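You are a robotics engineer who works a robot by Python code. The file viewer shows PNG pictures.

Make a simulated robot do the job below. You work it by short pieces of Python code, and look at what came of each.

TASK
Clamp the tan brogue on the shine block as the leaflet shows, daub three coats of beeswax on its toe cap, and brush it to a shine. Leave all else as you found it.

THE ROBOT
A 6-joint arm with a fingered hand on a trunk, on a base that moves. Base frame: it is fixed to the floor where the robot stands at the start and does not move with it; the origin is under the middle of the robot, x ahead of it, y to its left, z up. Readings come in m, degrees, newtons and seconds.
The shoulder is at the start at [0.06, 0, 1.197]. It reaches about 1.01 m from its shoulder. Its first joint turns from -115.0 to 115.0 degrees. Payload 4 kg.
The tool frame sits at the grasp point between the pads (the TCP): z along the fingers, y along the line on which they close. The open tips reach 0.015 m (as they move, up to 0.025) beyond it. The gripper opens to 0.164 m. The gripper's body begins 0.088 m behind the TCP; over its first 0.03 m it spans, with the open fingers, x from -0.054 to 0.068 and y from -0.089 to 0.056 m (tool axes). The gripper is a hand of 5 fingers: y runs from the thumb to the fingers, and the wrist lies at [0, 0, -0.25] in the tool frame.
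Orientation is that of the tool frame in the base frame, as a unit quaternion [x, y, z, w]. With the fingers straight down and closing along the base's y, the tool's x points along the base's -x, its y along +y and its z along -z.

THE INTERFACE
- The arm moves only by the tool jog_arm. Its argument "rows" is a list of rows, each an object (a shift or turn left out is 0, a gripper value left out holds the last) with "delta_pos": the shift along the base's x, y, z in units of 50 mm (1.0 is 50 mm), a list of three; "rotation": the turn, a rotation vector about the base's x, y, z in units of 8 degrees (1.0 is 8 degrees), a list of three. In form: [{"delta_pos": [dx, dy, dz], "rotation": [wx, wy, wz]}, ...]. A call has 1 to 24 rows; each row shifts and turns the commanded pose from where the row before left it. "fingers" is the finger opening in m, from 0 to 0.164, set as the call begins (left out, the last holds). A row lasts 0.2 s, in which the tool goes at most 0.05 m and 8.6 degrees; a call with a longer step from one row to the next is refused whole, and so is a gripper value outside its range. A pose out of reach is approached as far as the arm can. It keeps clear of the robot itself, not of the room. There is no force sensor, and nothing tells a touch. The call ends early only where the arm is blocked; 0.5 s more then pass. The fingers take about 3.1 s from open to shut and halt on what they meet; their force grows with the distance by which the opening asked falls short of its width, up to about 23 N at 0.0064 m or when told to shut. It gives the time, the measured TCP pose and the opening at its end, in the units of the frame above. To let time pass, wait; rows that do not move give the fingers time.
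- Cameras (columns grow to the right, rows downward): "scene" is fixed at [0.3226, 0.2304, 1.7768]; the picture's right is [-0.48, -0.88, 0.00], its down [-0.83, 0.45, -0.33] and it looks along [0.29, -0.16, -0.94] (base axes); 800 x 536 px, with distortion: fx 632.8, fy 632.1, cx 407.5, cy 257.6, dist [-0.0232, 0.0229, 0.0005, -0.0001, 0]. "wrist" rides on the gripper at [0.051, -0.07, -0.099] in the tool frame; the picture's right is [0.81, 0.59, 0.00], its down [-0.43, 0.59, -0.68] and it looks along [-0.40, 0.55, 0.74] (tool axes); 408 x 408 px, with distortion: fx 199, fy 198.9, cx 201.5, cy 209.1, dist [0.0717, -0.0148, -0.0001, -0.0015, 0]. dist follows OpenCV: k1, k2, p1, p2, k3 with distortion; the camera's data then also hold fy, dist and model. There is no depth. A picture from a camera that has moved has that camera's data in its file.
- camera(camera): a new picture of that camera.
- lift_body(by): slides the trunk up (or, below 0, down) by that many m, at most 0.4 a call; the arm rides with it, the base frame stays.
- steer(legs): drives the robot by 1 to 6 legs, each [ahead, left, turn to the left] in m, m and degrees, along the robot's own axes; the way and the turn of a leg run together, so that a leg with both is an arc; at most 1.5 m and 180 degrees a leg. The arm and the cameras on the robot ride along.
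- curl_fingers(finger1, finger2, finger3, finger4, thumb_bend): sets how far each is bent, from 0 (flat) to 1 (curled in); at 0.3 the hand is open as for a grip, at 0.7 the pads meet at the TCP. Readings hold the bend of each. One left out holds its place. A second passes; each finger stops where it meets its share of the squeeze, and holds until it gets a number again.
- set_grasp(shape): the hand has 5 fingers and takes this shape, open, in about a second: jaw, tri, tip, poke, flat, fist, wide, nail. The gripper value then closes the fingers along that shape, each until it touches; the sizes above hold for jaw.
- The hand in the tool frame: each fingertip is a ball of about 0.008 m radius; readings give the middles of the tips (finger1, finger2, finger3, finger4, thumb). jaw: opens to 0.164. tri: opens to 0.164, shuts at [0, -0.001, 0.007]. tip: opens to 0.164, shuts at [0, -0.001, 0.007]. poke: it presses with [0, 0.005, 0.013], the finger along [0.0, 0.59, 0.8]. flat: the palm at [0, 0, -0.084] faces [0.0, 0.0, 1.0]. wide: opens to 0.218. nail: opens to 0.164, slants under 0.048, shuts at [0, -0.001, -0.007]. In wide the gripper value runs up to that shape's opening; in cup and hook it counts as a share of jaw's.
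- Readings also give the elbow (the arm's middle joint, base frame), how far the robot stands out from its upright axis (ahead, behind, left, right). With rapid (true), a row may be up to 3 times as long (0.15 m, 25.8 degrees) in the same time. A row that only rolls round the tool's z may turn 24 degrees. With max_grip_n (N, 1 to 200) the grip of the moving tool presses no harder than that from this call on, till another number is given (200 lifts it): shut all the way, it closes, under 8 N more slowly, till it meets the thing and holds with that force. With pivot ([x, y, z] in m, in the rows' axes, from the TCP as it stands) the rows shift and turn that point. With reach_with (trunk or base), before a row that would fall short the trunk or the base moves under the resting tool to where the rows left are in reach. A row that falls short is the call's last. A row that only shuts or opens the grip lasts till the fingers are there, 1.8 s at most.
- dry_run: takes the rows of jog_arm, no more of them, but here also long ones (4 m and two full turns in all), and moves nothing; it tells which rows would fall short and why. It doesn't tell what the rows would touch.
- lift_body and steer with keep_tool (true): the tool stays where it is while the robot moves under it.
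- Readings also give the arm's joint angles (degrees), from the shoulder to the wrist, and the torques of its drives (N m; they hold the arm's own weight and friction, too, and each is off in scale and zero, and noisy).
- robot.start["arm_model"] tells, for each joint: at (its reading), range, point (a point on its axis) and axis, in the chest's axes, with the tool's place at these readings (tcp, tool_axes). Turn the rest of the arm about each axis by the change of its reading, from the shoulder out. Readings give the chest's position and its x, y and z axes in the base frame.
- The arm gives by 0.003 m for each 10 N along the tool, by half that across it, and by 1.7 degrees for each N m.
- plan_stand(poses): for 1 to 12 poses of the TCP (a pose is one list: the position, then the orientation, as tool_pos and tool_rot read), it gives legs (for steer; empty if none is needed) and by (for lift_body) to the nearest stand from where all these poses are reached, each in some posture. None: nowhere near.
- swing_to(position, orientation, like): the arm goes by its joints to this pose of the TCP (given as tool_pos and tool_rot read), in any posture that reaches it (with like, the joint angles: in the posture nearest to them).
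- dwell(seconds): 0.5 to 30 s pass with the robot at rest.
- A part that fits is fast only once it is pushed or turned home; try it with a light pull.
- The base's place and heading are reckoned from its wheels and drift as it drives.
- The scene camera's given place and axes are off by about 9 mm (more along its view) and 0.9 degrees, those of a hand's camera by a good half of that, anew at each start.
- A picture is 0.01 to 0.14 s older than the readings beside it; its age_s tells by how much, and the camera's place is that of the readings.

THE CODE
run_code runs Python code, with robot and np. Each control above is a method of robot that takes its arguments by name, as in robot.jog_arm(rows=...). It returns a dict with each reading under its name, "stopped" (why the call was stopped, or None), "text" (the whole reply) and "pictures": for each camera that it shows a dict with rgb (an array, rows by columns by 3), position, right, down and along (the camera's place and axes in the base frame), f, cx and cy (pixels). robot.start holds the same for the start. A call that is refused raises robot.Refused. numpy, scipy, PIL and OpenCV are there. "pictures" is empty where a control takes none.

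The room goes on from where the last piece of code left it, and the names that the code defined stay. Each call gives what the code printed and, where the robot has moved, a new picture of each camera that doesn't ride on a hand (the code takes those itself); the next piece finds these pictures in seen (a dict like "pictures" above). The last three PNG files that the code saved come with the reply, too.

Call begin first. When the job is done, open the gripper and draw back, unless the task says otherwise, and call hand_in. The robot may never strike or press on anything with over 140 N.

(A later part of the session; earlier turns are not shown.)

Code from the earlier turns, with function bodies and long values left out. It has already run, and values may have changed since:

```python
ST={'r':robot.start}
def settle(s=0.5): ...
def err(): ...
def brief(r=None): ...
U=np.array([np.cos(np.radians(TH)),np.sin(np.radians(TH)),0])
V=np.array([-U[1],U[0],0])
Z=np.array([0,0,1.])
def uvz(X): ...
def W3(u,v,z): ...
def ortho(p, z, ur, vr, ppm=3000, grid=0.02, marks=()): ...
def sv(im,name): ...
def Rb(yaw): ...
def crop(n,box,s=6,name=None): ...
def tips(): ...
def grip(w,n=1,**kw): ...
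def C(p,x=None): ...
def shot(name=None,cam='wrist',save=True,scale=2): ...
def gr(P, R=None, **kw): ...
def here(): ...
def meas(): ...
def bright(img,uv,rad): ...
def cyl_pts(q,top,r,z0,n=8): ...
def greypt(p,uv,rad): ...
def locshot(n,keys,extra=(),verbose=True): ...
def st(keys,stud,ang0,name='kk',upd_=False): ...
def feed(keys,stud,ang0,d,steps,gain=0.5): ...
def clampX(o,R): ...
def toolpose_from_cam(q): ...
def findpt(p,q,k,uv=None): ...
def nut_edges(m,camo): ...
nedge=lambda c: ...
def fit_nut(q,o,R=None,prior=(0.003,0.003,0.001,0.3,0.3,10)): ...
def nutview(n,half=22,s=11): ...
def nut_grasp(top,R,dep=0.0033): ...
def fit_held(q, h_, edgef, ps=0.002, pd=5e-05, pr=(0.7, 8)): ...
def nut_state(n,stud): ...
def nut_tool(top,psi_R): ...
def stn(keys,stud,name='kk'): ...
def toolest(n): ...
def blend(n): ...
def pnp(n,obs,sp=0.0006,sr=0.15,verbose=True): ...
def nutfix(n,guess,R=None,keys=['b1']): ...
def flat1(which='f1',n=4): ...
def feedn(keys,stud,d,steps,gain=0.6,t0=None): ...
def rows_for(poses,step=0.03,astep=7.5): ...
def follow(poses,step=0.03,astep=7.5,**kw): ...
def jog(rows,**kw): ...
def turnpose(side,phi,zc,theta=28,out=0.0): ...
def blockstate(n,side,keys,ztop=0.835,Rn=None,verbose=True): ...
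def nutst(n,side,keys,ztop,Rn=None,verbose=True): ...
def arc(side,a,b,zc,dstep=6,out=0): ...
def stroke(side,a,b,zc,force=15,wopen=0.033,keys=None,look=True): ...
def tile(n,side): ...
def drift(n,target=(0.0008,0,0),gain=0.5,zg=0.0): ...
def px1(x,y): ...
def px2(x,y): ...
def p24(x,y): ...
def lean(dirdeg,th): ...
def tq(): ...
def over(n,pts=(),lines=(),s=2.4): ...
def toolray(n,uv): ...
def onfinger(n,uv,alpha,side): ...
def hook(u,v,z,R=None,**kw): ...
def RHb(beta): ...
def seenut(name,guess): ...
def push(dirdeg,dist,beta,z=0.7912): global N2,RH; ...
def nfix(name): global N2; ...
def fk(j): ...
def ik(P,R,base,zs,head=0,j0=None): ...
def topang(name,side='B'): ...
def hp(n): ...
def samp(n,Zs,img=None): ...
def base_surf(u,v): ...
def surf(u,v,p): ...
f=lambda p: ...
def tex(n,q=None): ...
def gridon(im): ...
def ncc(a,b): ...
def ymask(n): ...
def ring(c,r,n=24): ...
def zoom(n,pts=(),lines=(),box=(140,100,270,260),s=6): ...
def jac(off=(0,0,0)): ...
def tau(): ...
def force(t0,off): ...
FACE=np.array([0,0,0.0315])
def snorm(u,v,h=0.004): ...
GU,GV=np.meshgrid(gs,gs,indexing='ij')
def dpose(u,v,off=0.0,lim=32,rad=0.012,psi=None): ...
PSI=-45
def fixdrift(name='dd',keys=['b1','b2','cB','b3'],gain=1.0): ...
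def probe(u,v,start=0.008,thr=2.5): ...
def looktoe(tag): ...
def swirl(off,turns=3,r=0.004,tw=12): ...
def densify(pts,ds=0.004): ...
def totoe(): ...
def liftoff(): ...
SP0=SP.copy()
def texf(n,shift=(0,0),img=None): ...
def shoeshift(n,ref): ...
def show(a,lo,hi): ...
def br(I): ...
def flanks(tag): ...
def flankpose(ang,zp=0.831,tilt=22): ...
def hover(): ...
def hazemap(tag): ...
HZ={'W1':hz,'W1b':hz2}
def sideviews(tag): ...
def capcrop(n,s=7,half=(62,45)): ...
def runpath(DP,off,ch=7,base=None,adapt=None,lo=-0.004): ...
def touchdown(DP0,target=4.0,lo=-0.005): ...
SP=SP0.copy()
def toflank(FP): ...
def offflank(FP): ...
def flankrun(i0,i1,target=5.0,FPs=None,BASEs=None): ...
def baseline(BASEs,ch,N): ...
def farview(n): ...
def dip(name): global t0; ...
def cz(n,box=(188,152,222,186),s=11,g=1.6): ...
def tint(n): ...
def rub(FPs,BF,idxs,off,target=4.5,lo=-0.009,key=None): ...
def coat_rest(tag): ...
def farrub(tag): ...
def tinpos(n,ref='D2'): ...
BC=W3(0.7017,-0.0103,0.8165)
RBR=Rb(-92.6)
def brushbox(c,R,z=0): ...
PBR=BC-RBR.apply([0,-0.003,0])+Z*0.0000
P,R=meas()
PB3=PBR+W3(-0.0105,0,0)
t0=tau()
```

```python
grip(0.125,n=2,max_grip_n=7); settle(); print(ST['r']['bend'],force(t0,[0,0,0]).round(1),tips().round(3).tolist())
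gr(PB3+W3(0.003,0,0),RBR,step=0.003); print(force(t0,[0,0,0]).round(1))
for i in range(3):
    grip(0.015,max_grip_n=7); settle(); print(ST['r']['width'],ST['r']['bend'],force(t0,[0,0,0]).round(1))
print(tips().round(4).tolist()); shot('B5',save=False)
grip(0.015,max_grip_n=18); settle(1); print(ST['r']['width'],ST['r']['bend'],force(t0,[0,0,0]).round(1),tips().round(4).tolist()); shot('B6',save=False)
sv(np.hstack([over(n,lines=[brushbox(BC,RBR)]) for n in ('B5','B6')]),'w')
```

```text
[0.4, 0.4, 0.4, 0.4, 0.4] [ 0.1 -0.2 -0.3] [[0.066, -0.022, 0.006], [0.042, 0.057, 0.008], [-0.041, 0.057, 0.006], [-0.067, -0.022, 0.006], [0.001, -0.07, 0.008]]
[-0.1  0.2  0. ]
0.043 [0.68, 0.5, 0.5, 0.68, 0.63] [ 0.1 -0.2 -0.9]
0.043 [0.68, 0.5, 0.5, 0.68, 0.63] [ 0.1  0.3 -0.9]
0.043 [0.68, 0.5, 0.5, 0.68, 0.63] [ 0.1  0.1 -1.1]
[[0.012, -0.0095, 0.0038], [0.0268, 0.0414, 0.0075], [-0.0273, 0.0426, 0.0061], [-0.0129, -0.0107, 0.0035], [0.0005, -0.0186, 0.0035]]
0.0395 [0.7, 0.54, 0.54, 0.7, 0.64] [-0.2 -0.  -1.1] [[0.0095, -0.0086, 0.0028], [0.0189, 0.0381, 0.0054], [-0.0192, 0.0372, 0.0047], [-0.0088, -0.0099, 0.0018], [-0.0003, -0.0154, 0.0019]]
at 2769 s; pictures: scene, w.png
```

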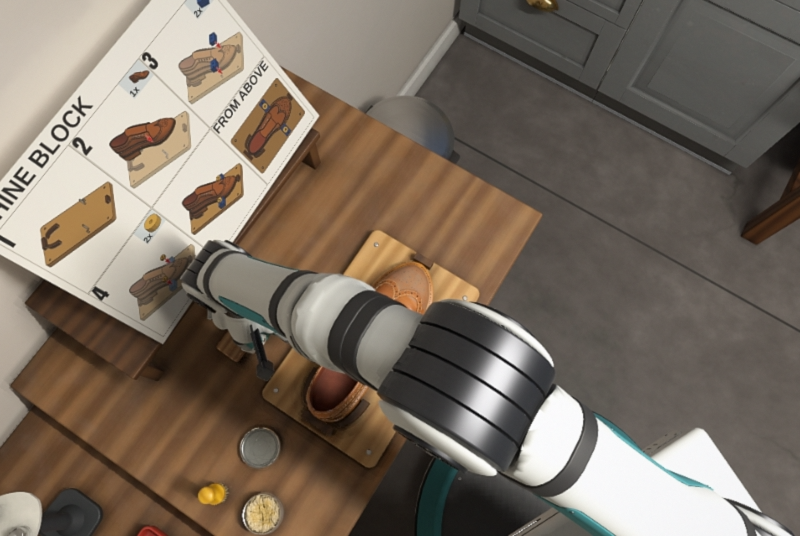

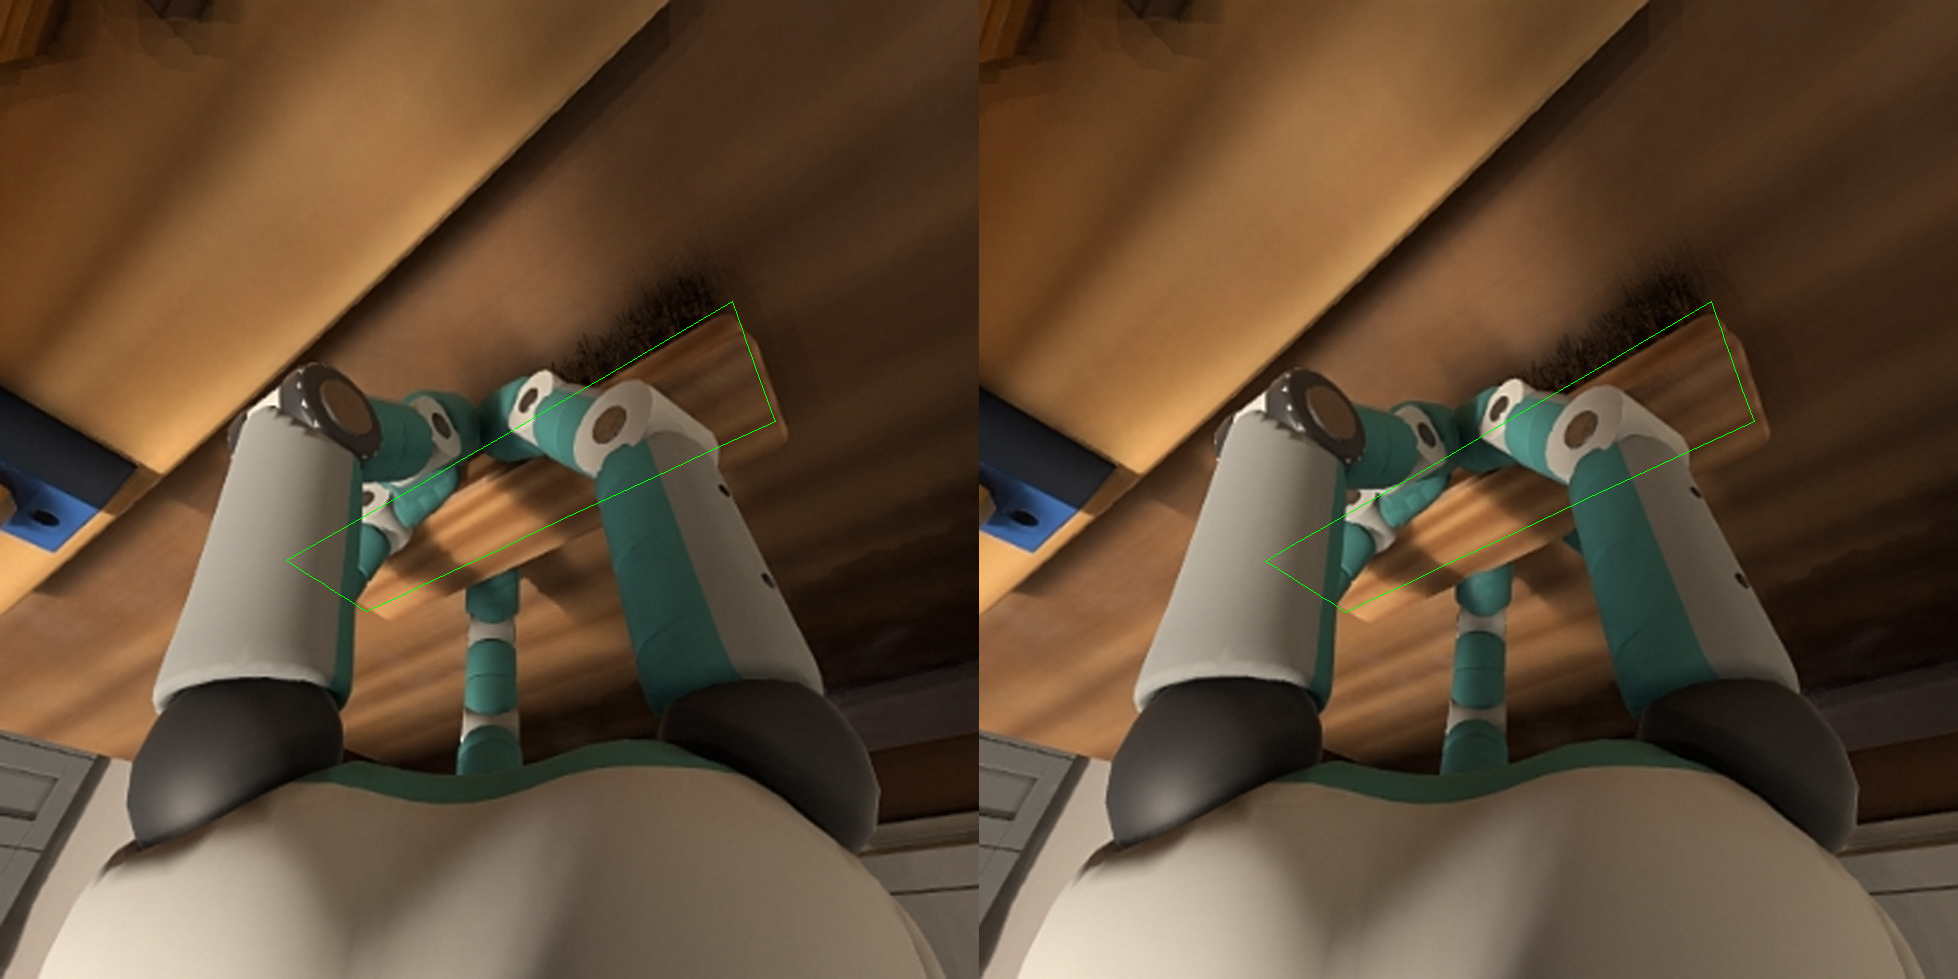

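```python
P,R=here(); gr(P+Z*0.005,R,step=0.003); gr(P+W3(-0.029,0,0.005),R,step=0.008); gr(P+W3(-0.029,0,0),R,step=0.003); print(force(t0,[0,0,0]).round(1))
grip(0.088,n=2,max_grip_n=7); settle(1); print(ST['r']['bend'])
gr(P+W3(-0.029,0,0.035),R,step=0.01); gr(P+W3(-0.010,0,0.05),R,step=0.01); grip(0.164,n=2); settle(1); shot('B7',save=False); print(err()[0].round(1),tau())
sv(ortho(C('B7'),0.8165,(0.645,0.725),(-0.11,0.09),6000,0.01),'o')
```

```text
[-0.   0.1  0.7]
[0.48, 0.48, 0.48, 0.48, 0.49]
[-0.5 -0.5  1. ] [ -0.46 -17.13  -6.34   0.24  -0.12]
at 2785 s; pictures: scene, o.png
```

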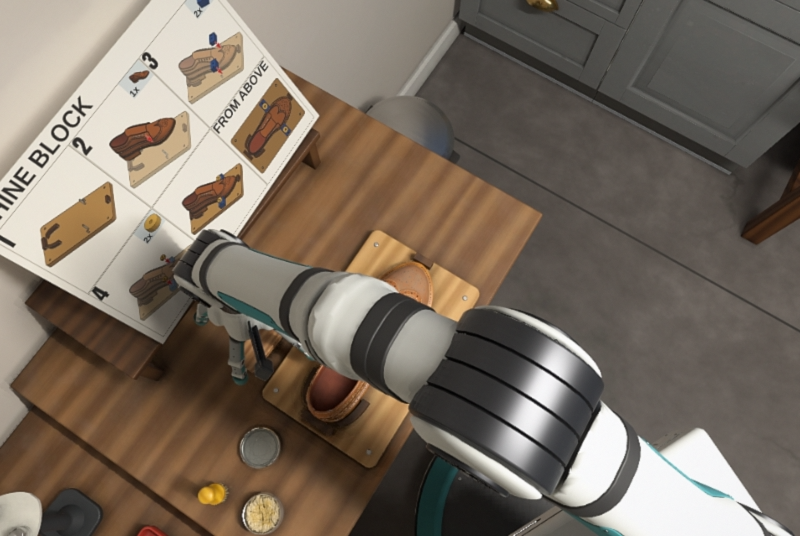

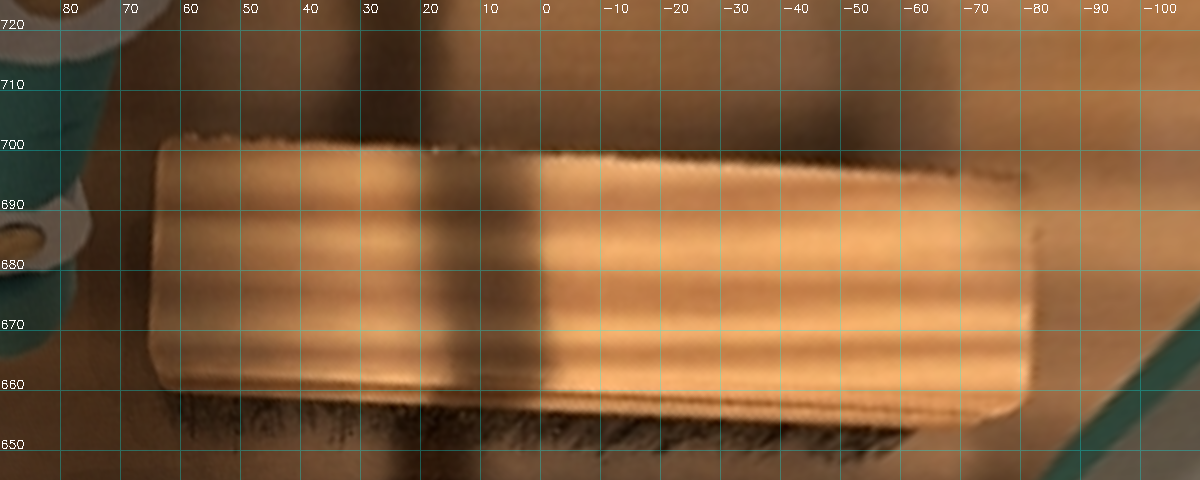

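```python
BC=W3(0.6805,-0.0088,0.8165); RBR=Rb(-92.7); PB4=BC-RBR.apply([0,-0.013,0])-Z*0.0015; print(uvz(PB4))
gr(PB4+Z*0.03,RBR,step=0.008); t0=tau(); e=[err()[0]]
for dz in (0.02,0.012,0.005,0.0):
    gr(PB4+Z*dz,RBR,step=0.006); F=force(t0,[0,0,0]); e.append(err()[0]); print(dz,F.round(1),ST['r']['bend'],e[-1].round(1))
    if np.linalg.norm(F)>3.0: print('touch'); break
else:
    for i in range(3):
        grip(0.015,max_grip_n=7); settle(); print(ST['r']['width'],ST['r']['bend'],force(t0,[0,0,0]).round(1))
print(tips().round(4).tolist()); shot('B8',save=False)
sv(over('B8',lines=[brushbox(BC,RBR)]),'w')
```

```text
[ 0.6935 -0.0094  0.815 ]
0.02 [-0.2  0.3 -0.3] [0.3, 0.3, 0.3, 0.3, 0.3] [-0.1 -1.   0.5]
0.012 [-0.   0.4 -0.1] [0.3, 0.3, 0.3, 0.3, 0.3] [ 0.8 -1.8  0.4]
0.005 [-0.1  0.2 -0.2] [0.3, 0.3, 0.3, 0.3, 0.3] [-1.4 -1.2 -0.4]
0.0 [-0.2  0.4 -0.4] [0.3, 0.3, 0.3, 0.3, 0.3] [-0.7  0.4 -0.4]
0.0747 [0.33, 0.67, 0.67, 0.33, 0.55] [-0.   0.2 -0.6]
0.0743 [0.33, 0.67, 0.67, 0.33, 0.55] [-0.2 -0.1 -0.2]
0.074 [0.33, 0.67, 0.67, 0.33, 0.55] [-0.1  0.2 -0.5]
[[0.0798, -0.0258, 0.0066], [0.0078, 0.012, 0.0055], [-0.0085, 0.0123, 0.0063], [-0.0803, -0.026, 0.0061], [0.0002, -0.039, 0.0061]]
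at 2797 s; pictures: scene, w.png
```

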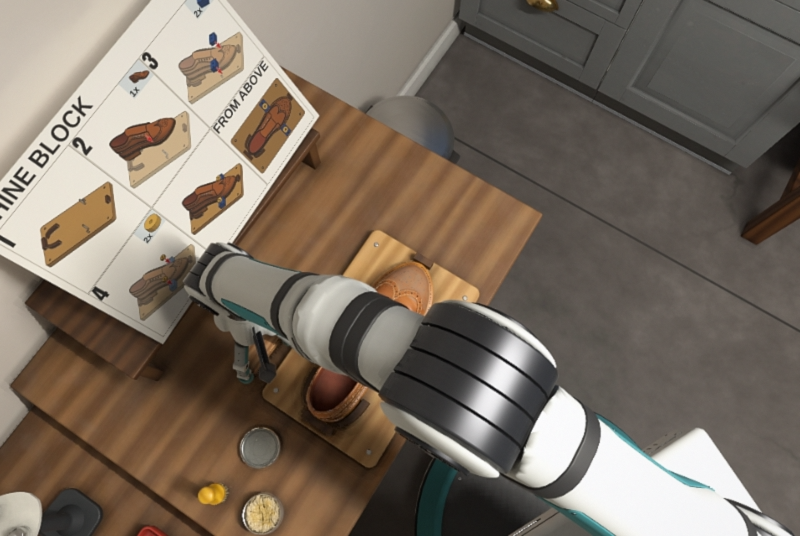

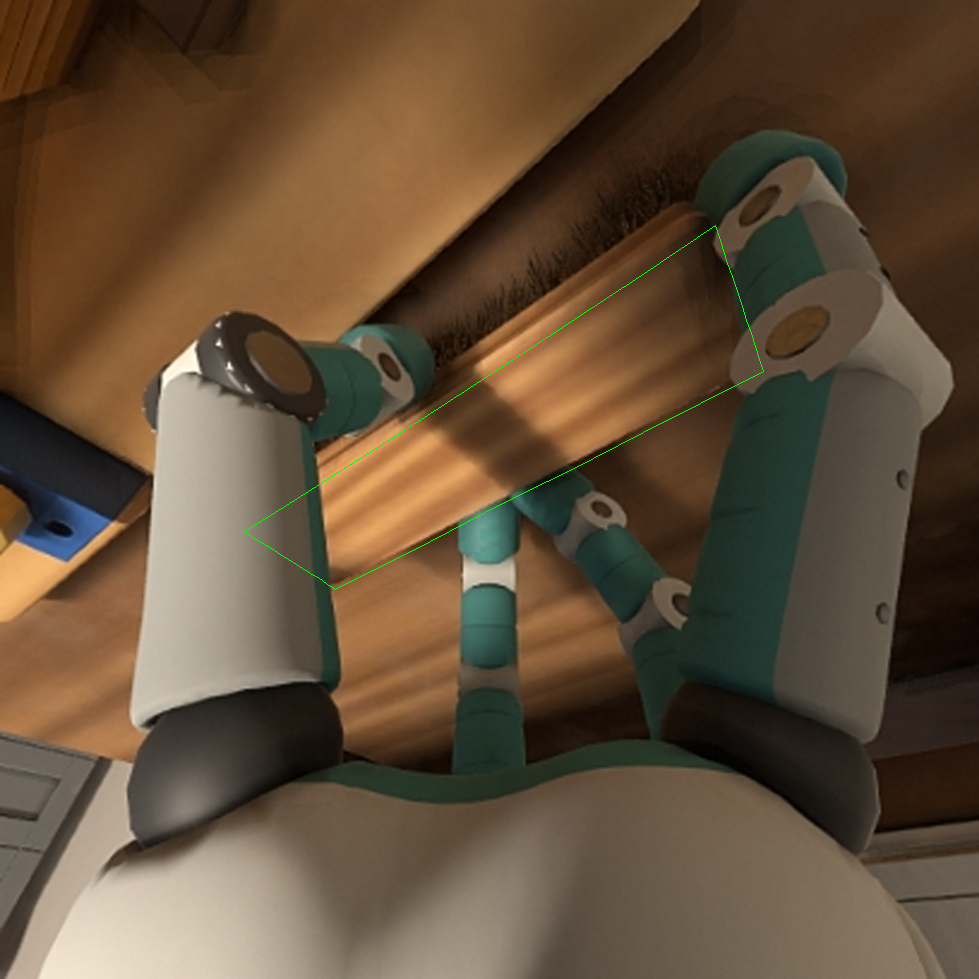

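```python
grip(0.012,max_grip_n=16); settle(1); print(ST['r']['bend'],tips().round(4).tolist(),force(t0,[0,0,0]).round(1))
gr(PB4+Z*0.008,RBR,step=0.004); t1=tau(); gr(PB4+Z*0.005,RBR,step=0.004); t0=(t1+tau())/2; shot('B9',save=False)
BFACE=np.array([0,-0.0135,0.0353])
for dz in (3,2,1,0,-1,-2,-3,-4):
    gr(PB4+W3(0,0,dz/1000),RBR,step=0.006); F=force(t0,BFACE); print(dz,F.round(1),err()[0].round(1))
    if F[2]>6: break
gr(PB4+Z*0.02,RBR,step=0.006); shot('B10',save=False); print(ST['r']['bend'],tips().round(4).tolist())
def boxtool(n):
    P,R=toolpose_from_cam(C(n)); return brushbox(P+R.apply([0,-0.0135,-0.0015]),R)
sv(np.hstack([over(n,lines=[boxtool(n)]) for n in ('B9','B10')]),'w')
```

```text
[0.33, 0.68, 0.68, 0.33, 0.55] [[0.0798, -0.0258, 0.0066], [0.0072, 0.0108, 0.0049], [-0.0078, 0.0106, 0.0058], [-0.0785, -0.0262, 0.0072], [0.0002, -0.039, 0.0061]] [ 0.1  0.3 -1.1]
3 [-0.1  0.2  0.3] [-0.3 -1.5  0.5]
2 [ 0.1 -0.2  0.1] [ 0.1 -1.2  0.2]
1 [0.1 0.2 0. ] [-0.5 -0.7  0.7]
0 [-0.  -0.2  0.6] [-1.1  0.   0.2]
-1 [0. 0. 1.] [-0.3 -0.4 -0.1]
-2 [ 0.1 -0.1  3.7] [-0.3 -0.8  0.5]
-3 [0.4 0.5 5. ] [ 0.5 -0.6  2.2]
-4 [ 0.2 -0.4  5.1] [0.8 0.3 3.9]
[0.33, 0.68, 0.68, 0.33, 0.55] [[0.08, -0.0264, 0.0074], [0.0076, 0.0112, 0.0057], [-0.008, 0.0112, 0.0062], [-0.079, -0.0251, 0.0071], [0.0002, -0.039, 0.0061]]
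at 2810 s; pictures: scene, w.png
```

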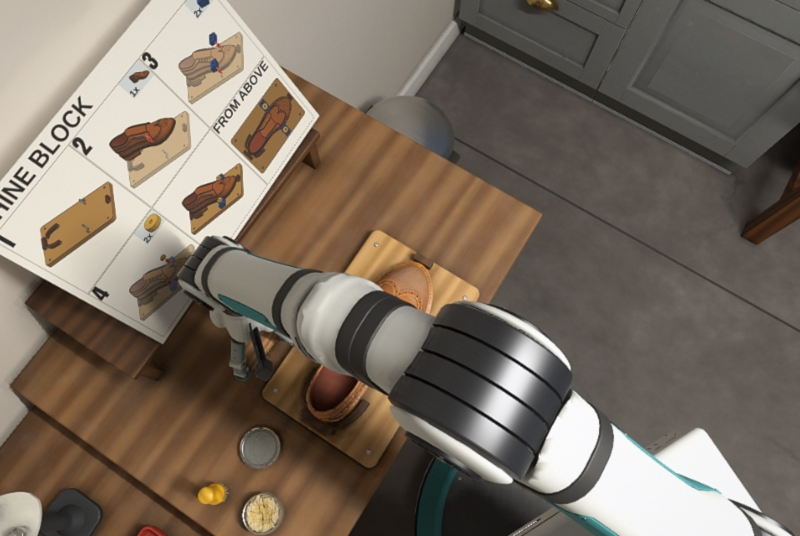

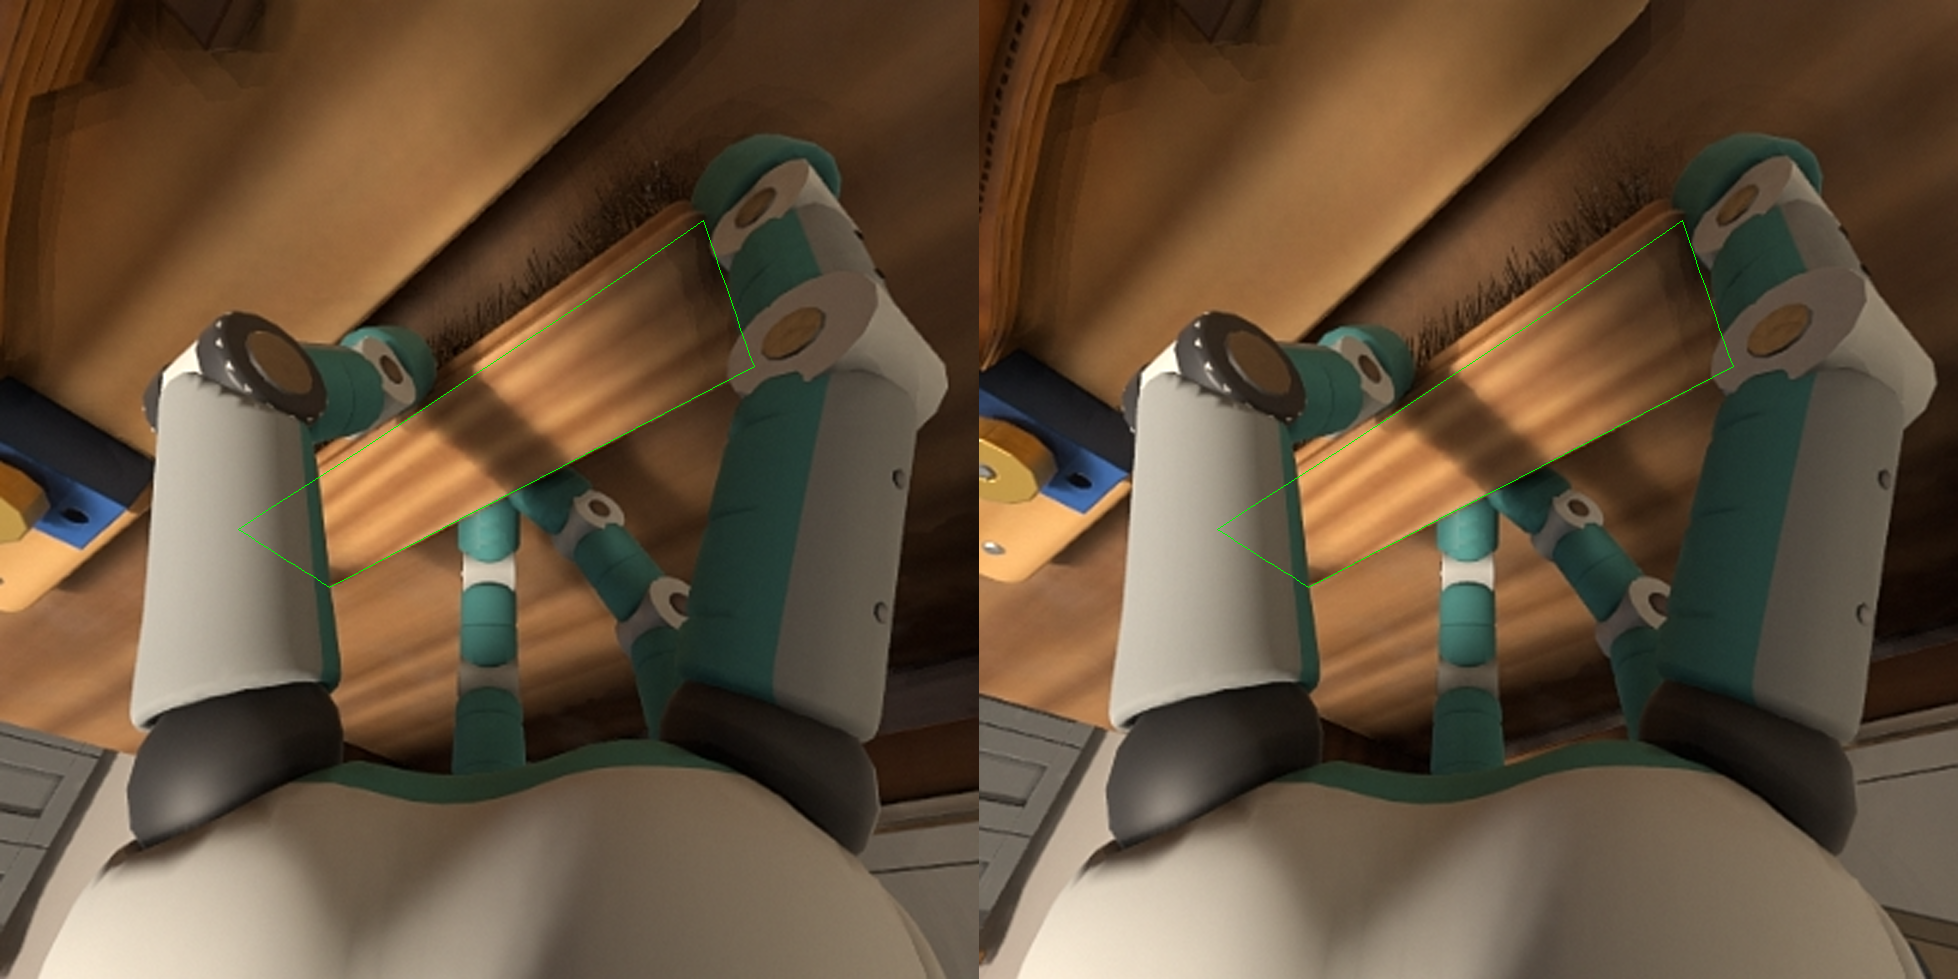

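```python
print(SP,SP0,PSI,FACE,BFACE)
shot('c0'); s=shot('sc0','scene'); brief(); print(tips())
```

```text
[ 0.5363 -0.2127  0.0468  0.0317  0.1791  0.0451  2.2461  3.2135  1.4835 -0.0242] [ 0.5378 -0.2137  0.0468  0.0317  0.1791  0.0451  2.2461  3.2135  1.4835 -0.0242] -45 [0.     0.     0.0315] [ 0.     -0.0135  0.0353]
t 2810.3 pos [0.6131 0.321  0.8343] yaw -64.0 err [-1.1 -0.4 -0.7] [-0.1 -0.4  0.1] w 0.0733 j [-29.0, 48.4, 0.0, 87.3, -0.2, 44.0, 4.0] 
[[ 0.08   -0.0264  0.0074]
 [ 0.0076  0.0112  0.0057]
 [-0.008   0.0112  0.0062]
 [-0.079  -0.0251  0.0071]
 [ 0.0002 -0.039   0.0061]]
at 2810 s; pictures: c0.png, sc0.png
```

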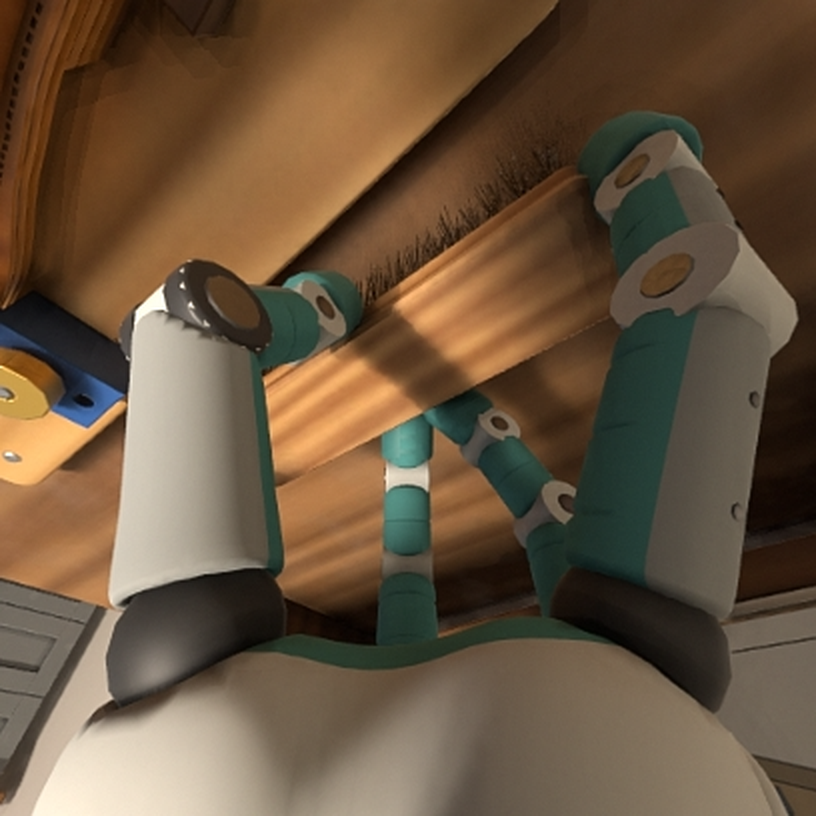

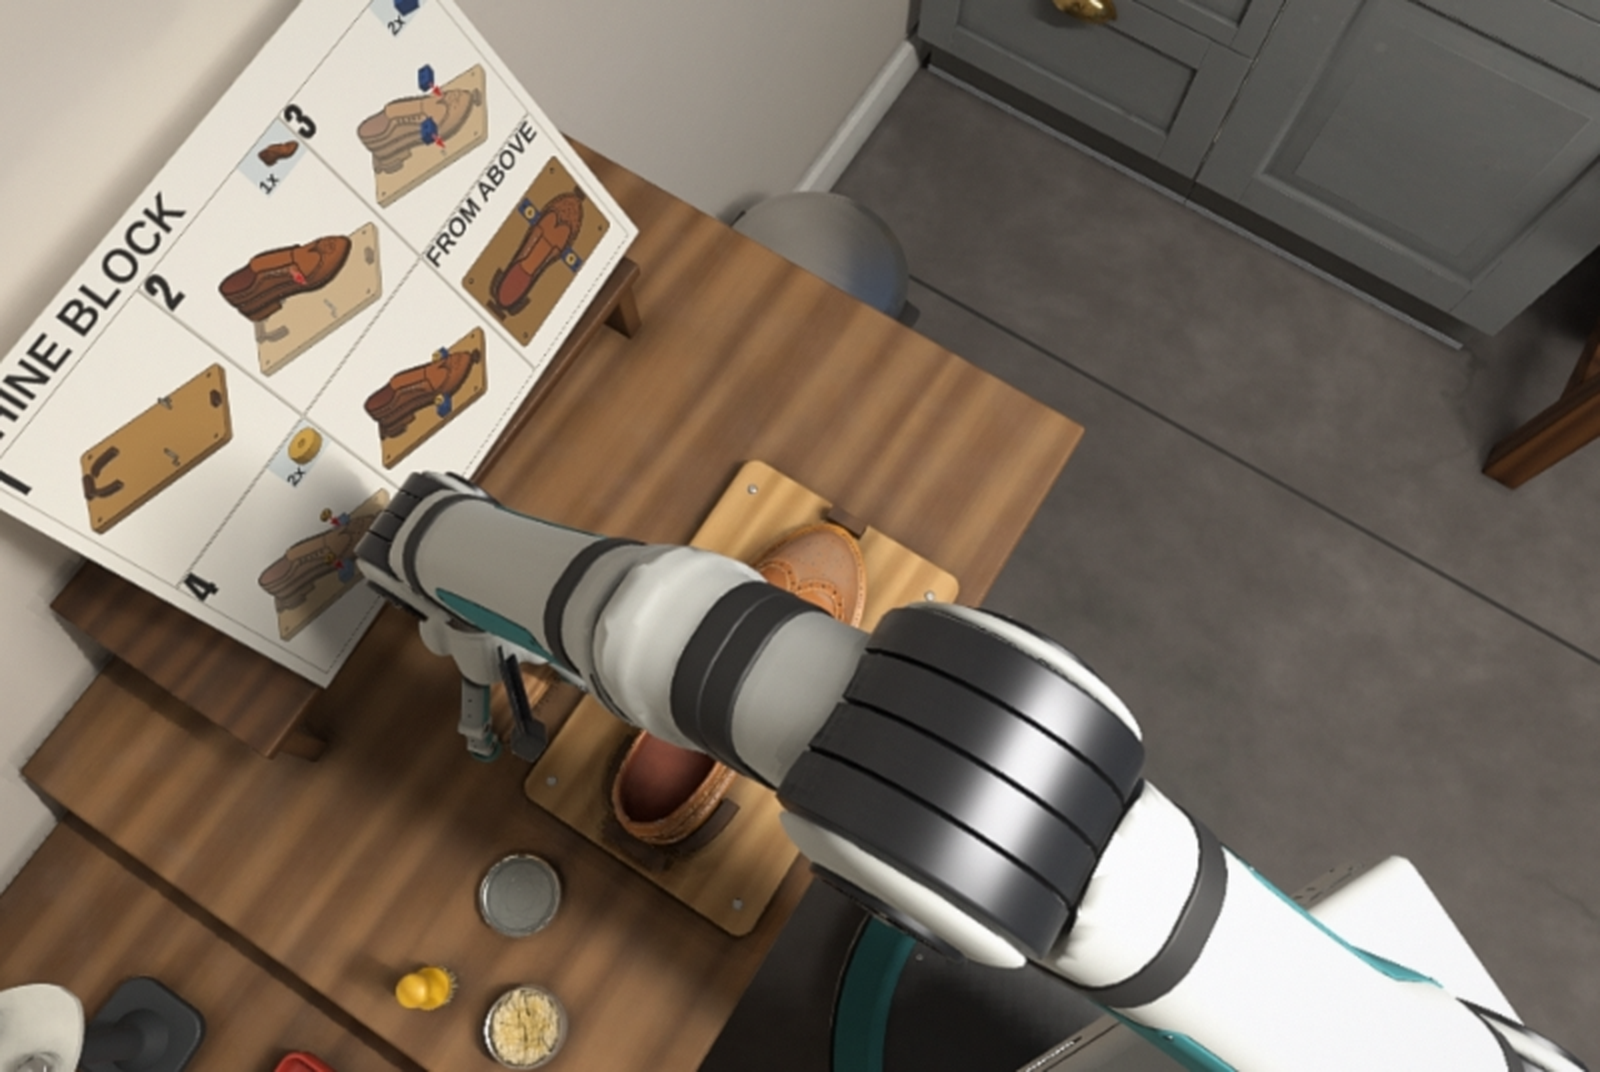

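```python
P,R=here()
r=gr(W3(0.68,-0.01,0.90),R,step=0.02); r=gr(W3(0.66,-0.02,0.99),R,step=0.03)
r=gr(W3(0.56,-0.16,0.99),R,step=0.03); r=gr(W3(0.54,-0.17,0.975),Rb(0),step=0.03); settle(1.5); brief()
shot('c1',save=False); sv(over('c1',lines=[boxtool('c1')]),'c1'); s=shot('sc1','scene'); print(tips())
```

```text
t 2821.0 pos [0.5561 0.1067 0.9738] yaw 28.5 err [ 0.  -0.3 -1.2] [ 0.4  0.1 -0.1] w 0.0732 j [-9.3, 17.9, 0.0, 114.2, 0.7, 47.9, -109.1] 
[[ 0.08   -0.0264  0.0074]
 [ 0.0076  0.0112  0.0057]
 [-0.008   0.0112  0.0062]
 [-0.079  -0.0251  0.0071]
 [ 0.0002 -0.039   0.0061]]
at 2821 s; pictures: scene, c1.png, sc1.png
```

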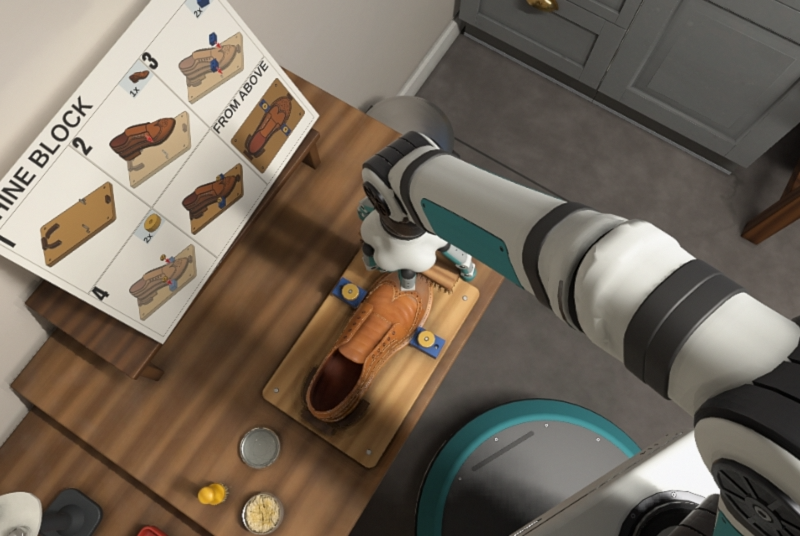

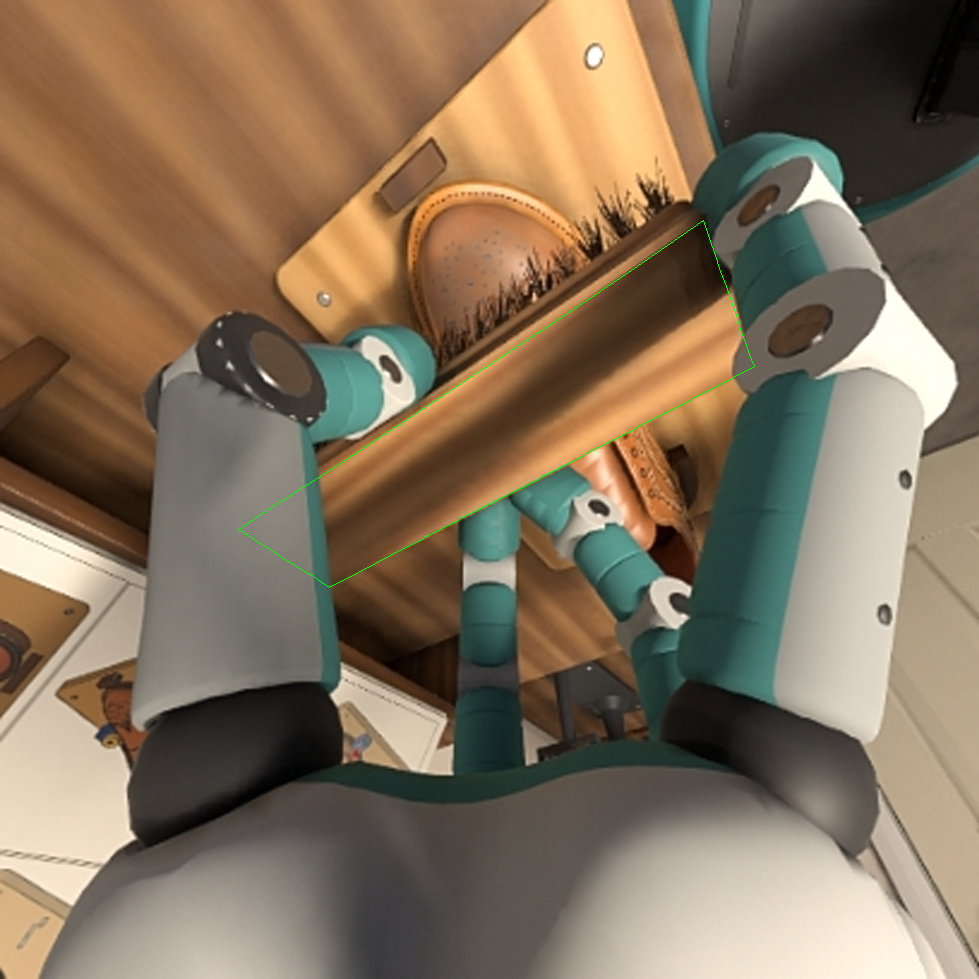

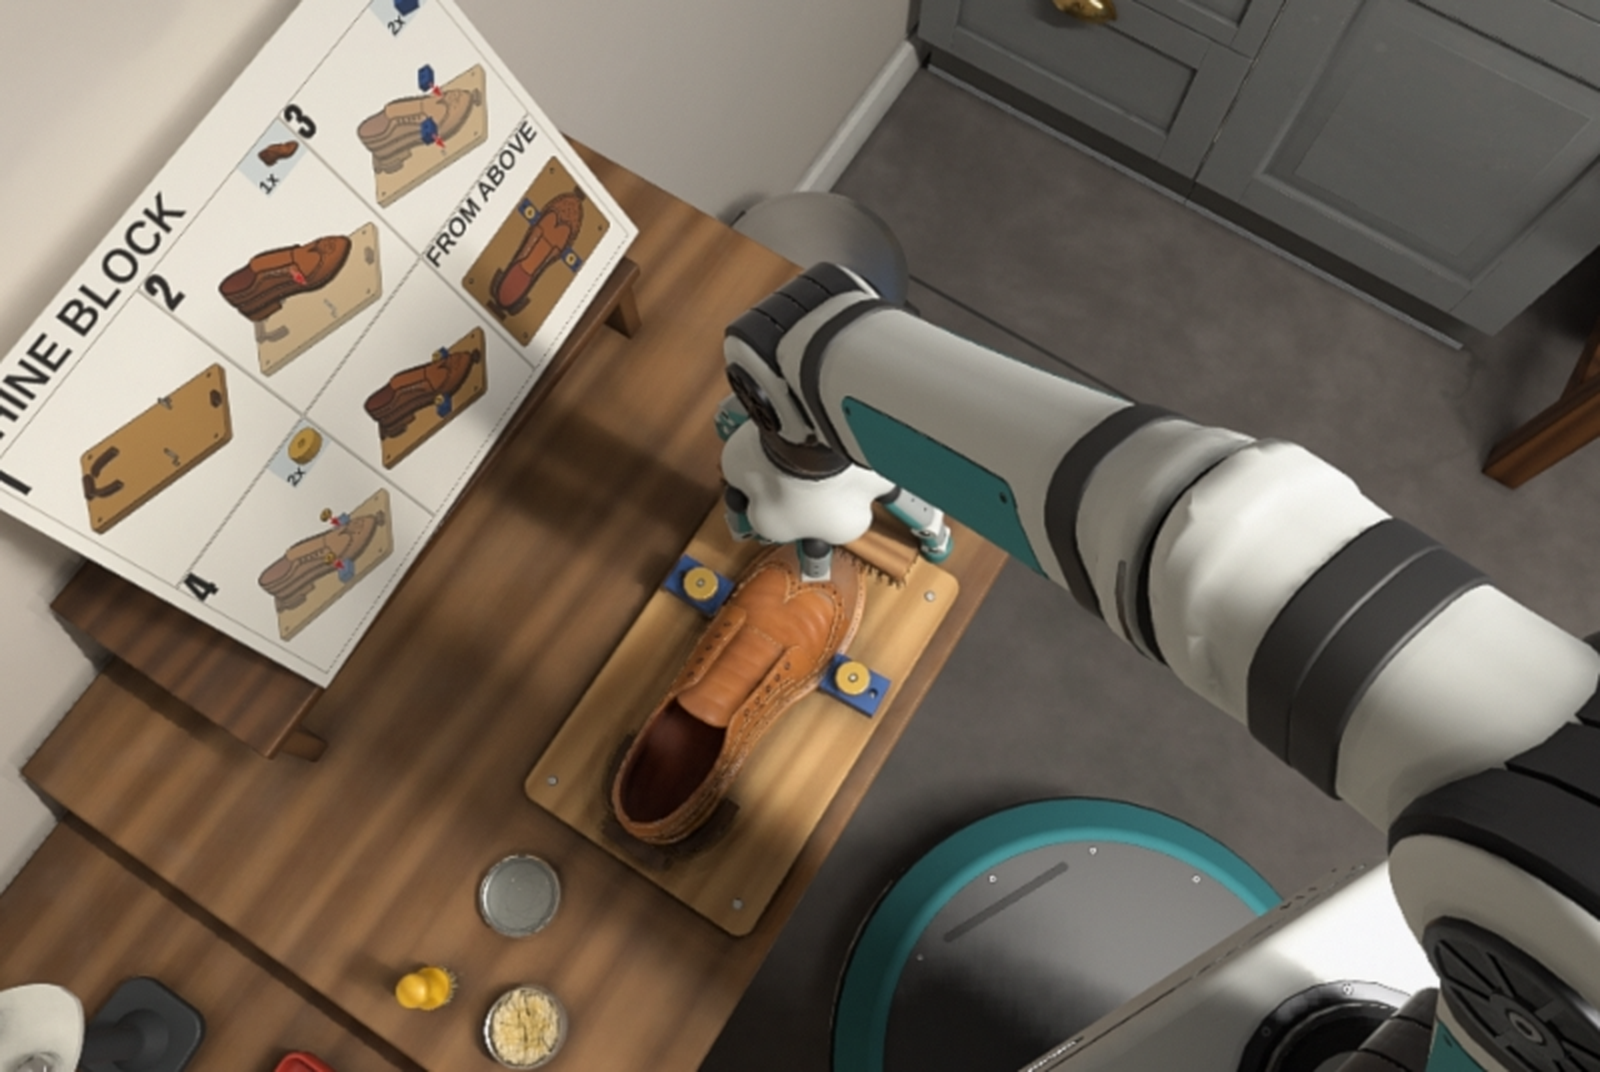

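```python
s=hazemap('B0')
sv(np.hstack([capcrop('B0_0',5),capcrop('B0_1',5)]),'cap'); sv(np.hstack([show(h,-0.05,0.45) for h in HZ['B0']]),'hz')
print(GU.shape,GU.min(),GU.max())
```

```text
shoe shift [ 0.7901 -0.003   0.002 ]
haze top [0.203, 0.187]
(86, 86) -0.03 0.029499999999999936
at 2824 s; pictures: scene, cap.png, hz.png
```

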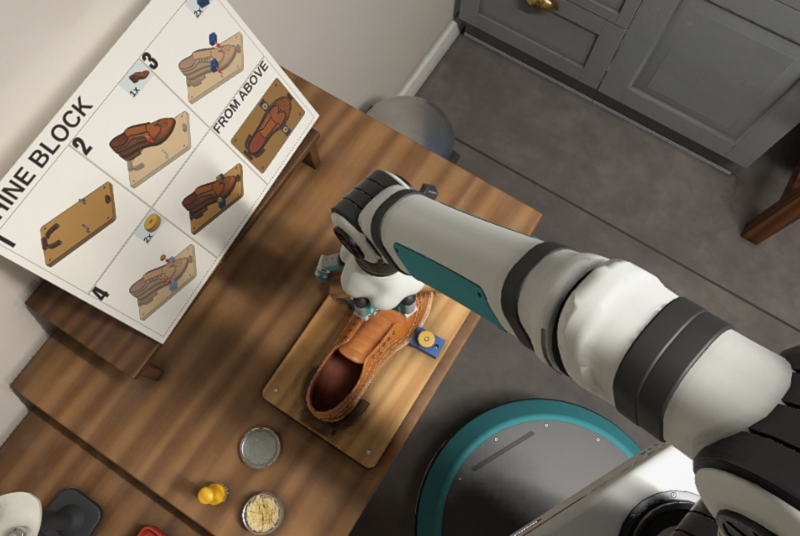

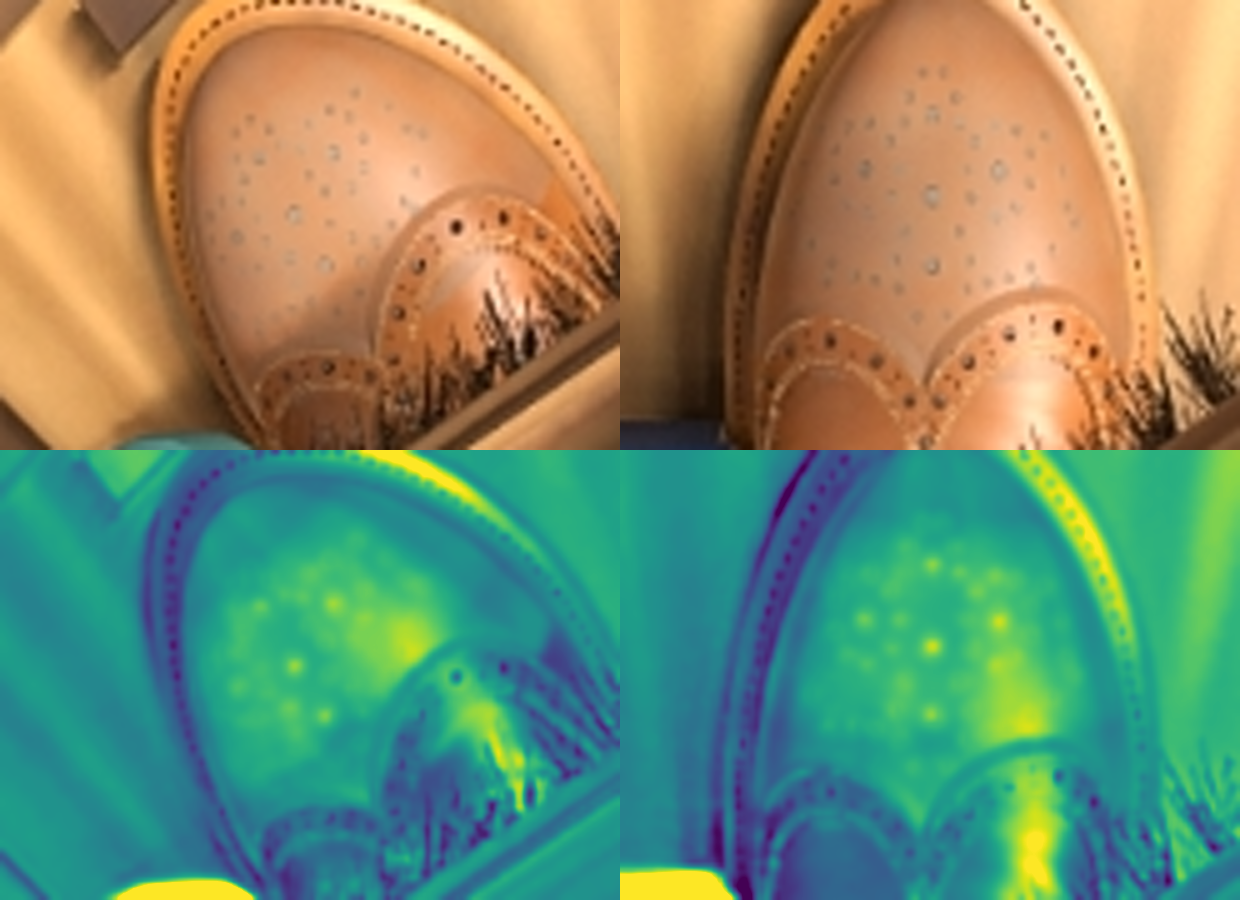

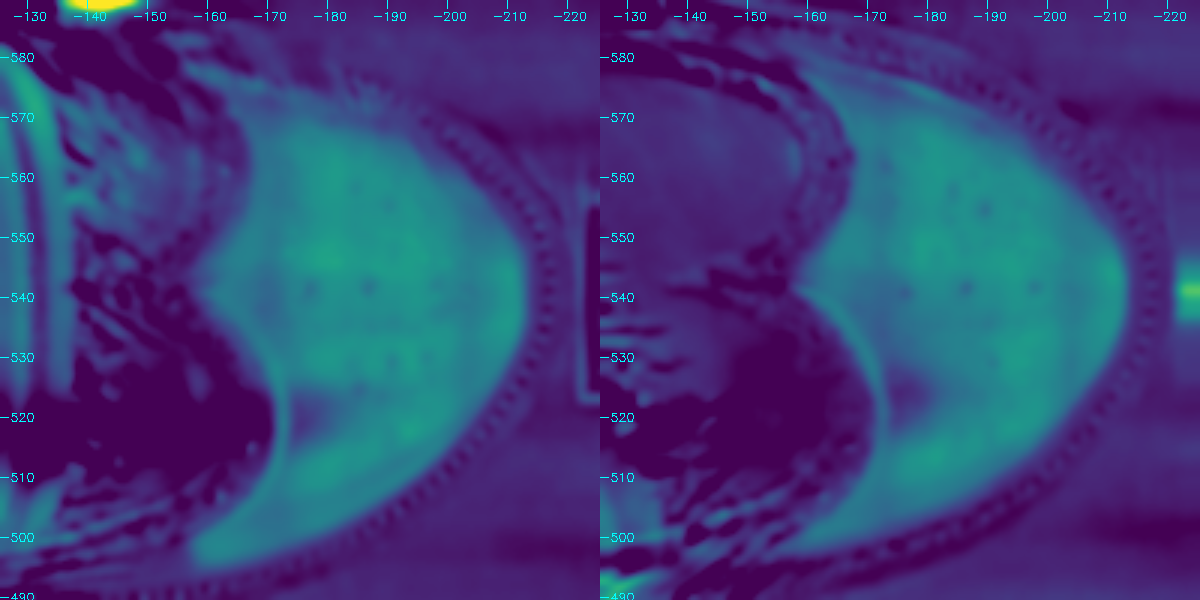

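```python
SP=SP0.copy(); SP[0]-=0.003; SP[1]+=0.002
gu,gv=np.meshgrid(np.arange(0.485,0.585,0.001),np.arange(-0.215,-0.13,0.001))
def capcloud():
    z=surf(gu,gv,SP); m=z>0.8155
    return gu[m][:,None]*U+gv[m][:,None]*V+z[m][:,None]*Z
CL=capcloud()
def bpose(c,R,s=0,t=0):
    """face plane touches the cap; the point (s,t) of the face lies over c"""
    n=R.apply([0,0,-1]); F=c-R.apply([s,t,0]); L=R.inv().apply(CL-F); m=(abs(L[:,0])<0.072)&(abs(L[:,1])<0.018)
    h=(-L[m,2]); k=np.argmax(h); F=F+n*h[k]; return F-R.apply(BFACE),R,n,uvz(CL[m][k]),L[m][k][:2]
def bcorn(P,R): return np.array([uvz(P+R.apply(BFACE+[x,y,0])) for x in (0.073,-0.073) for y in (0.0185,-0.0185)])
def cs(u,v): return W3(u,v,float(surf(u,v,SP)))
R=lean(-90,11.5)*Rb(0); P,R,n,cp,lp=bpose(cs(0.535,-0.182),R); print(uvz(P),cp,lp); print(bcorn(P,R))
gr(W3(0.54,-0.17,0.96),Rb(0)); gr(P+n*0.04,R,step=0.02); settle(1.5); print('drift',fixdrift(keys=['b1','b2'],gain=0.0)); brief()
gr(P+n*0.012,R,step=0.008); t1=tau(); gr(P+n*0.007,R,step=0.004); t0=(t1+tau())/2
off=0.005
while off>-0.006:
    off-=0.0012; gr(P+n*off,R,step=0.004); F=force(t0,BFACE); Fn=F@uvz(n); print(round(off*1000,1),F.round(1))
    if Fn>5: break
shot('c2',save=False); sv(over('c2',lines=[boxtool('c2')]),'c2'); print(tips())
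```

```text
[ 0.535  -0.1758  0.8802] [ 0.535  -0.177   0.8439] [-0.      0.0051]
[[ 0.462  -0.1639  0.8466]
 [ 0.462  -0.2001  0.8392]
 [ 0.608  -0.1639  0.8466]
 [ 0.608  -0.2001  0.8392]]
drift [-0.2  1.2  0.2]
t 2828.9 pos [0.5573 0.0931 0.919 ] yaw 28.6 err [-1.   0.6 -0.4] [ 0.6 -0.  -0.1] w 0.0732 j [-2.3, 26.6, 0.0, 111.9, 14.9, 47.3, -126.2] 
3.8 [ 0.2 -0.   0.5]
2.6 [ 0.3  0.3 -0.2]
1.4 [ 0.  -0.1  0.3]
0.2 [ 0.1  0.1 -0.5]
-1.0 [-0.  -0.   0.2]
-2.2 [-0.2  0.2  2.2]
-3.4 [-0.2 -0.6  3.4]
-4.6 [ 0.  -0.7  4.7]
-5.8 [-0.3 -0.4  6.7]
[[ 0.0796 -0.0269  0.0076]
 [ 0.0076  0.0112  0.0057]
 [-0.008   0.0112  0.0062]
 [-0.079  -0.0251  0.0071]
 [-0.0007 -0.0388  0.0072]]
at 2841 s; pictures: scene, c2.png
```

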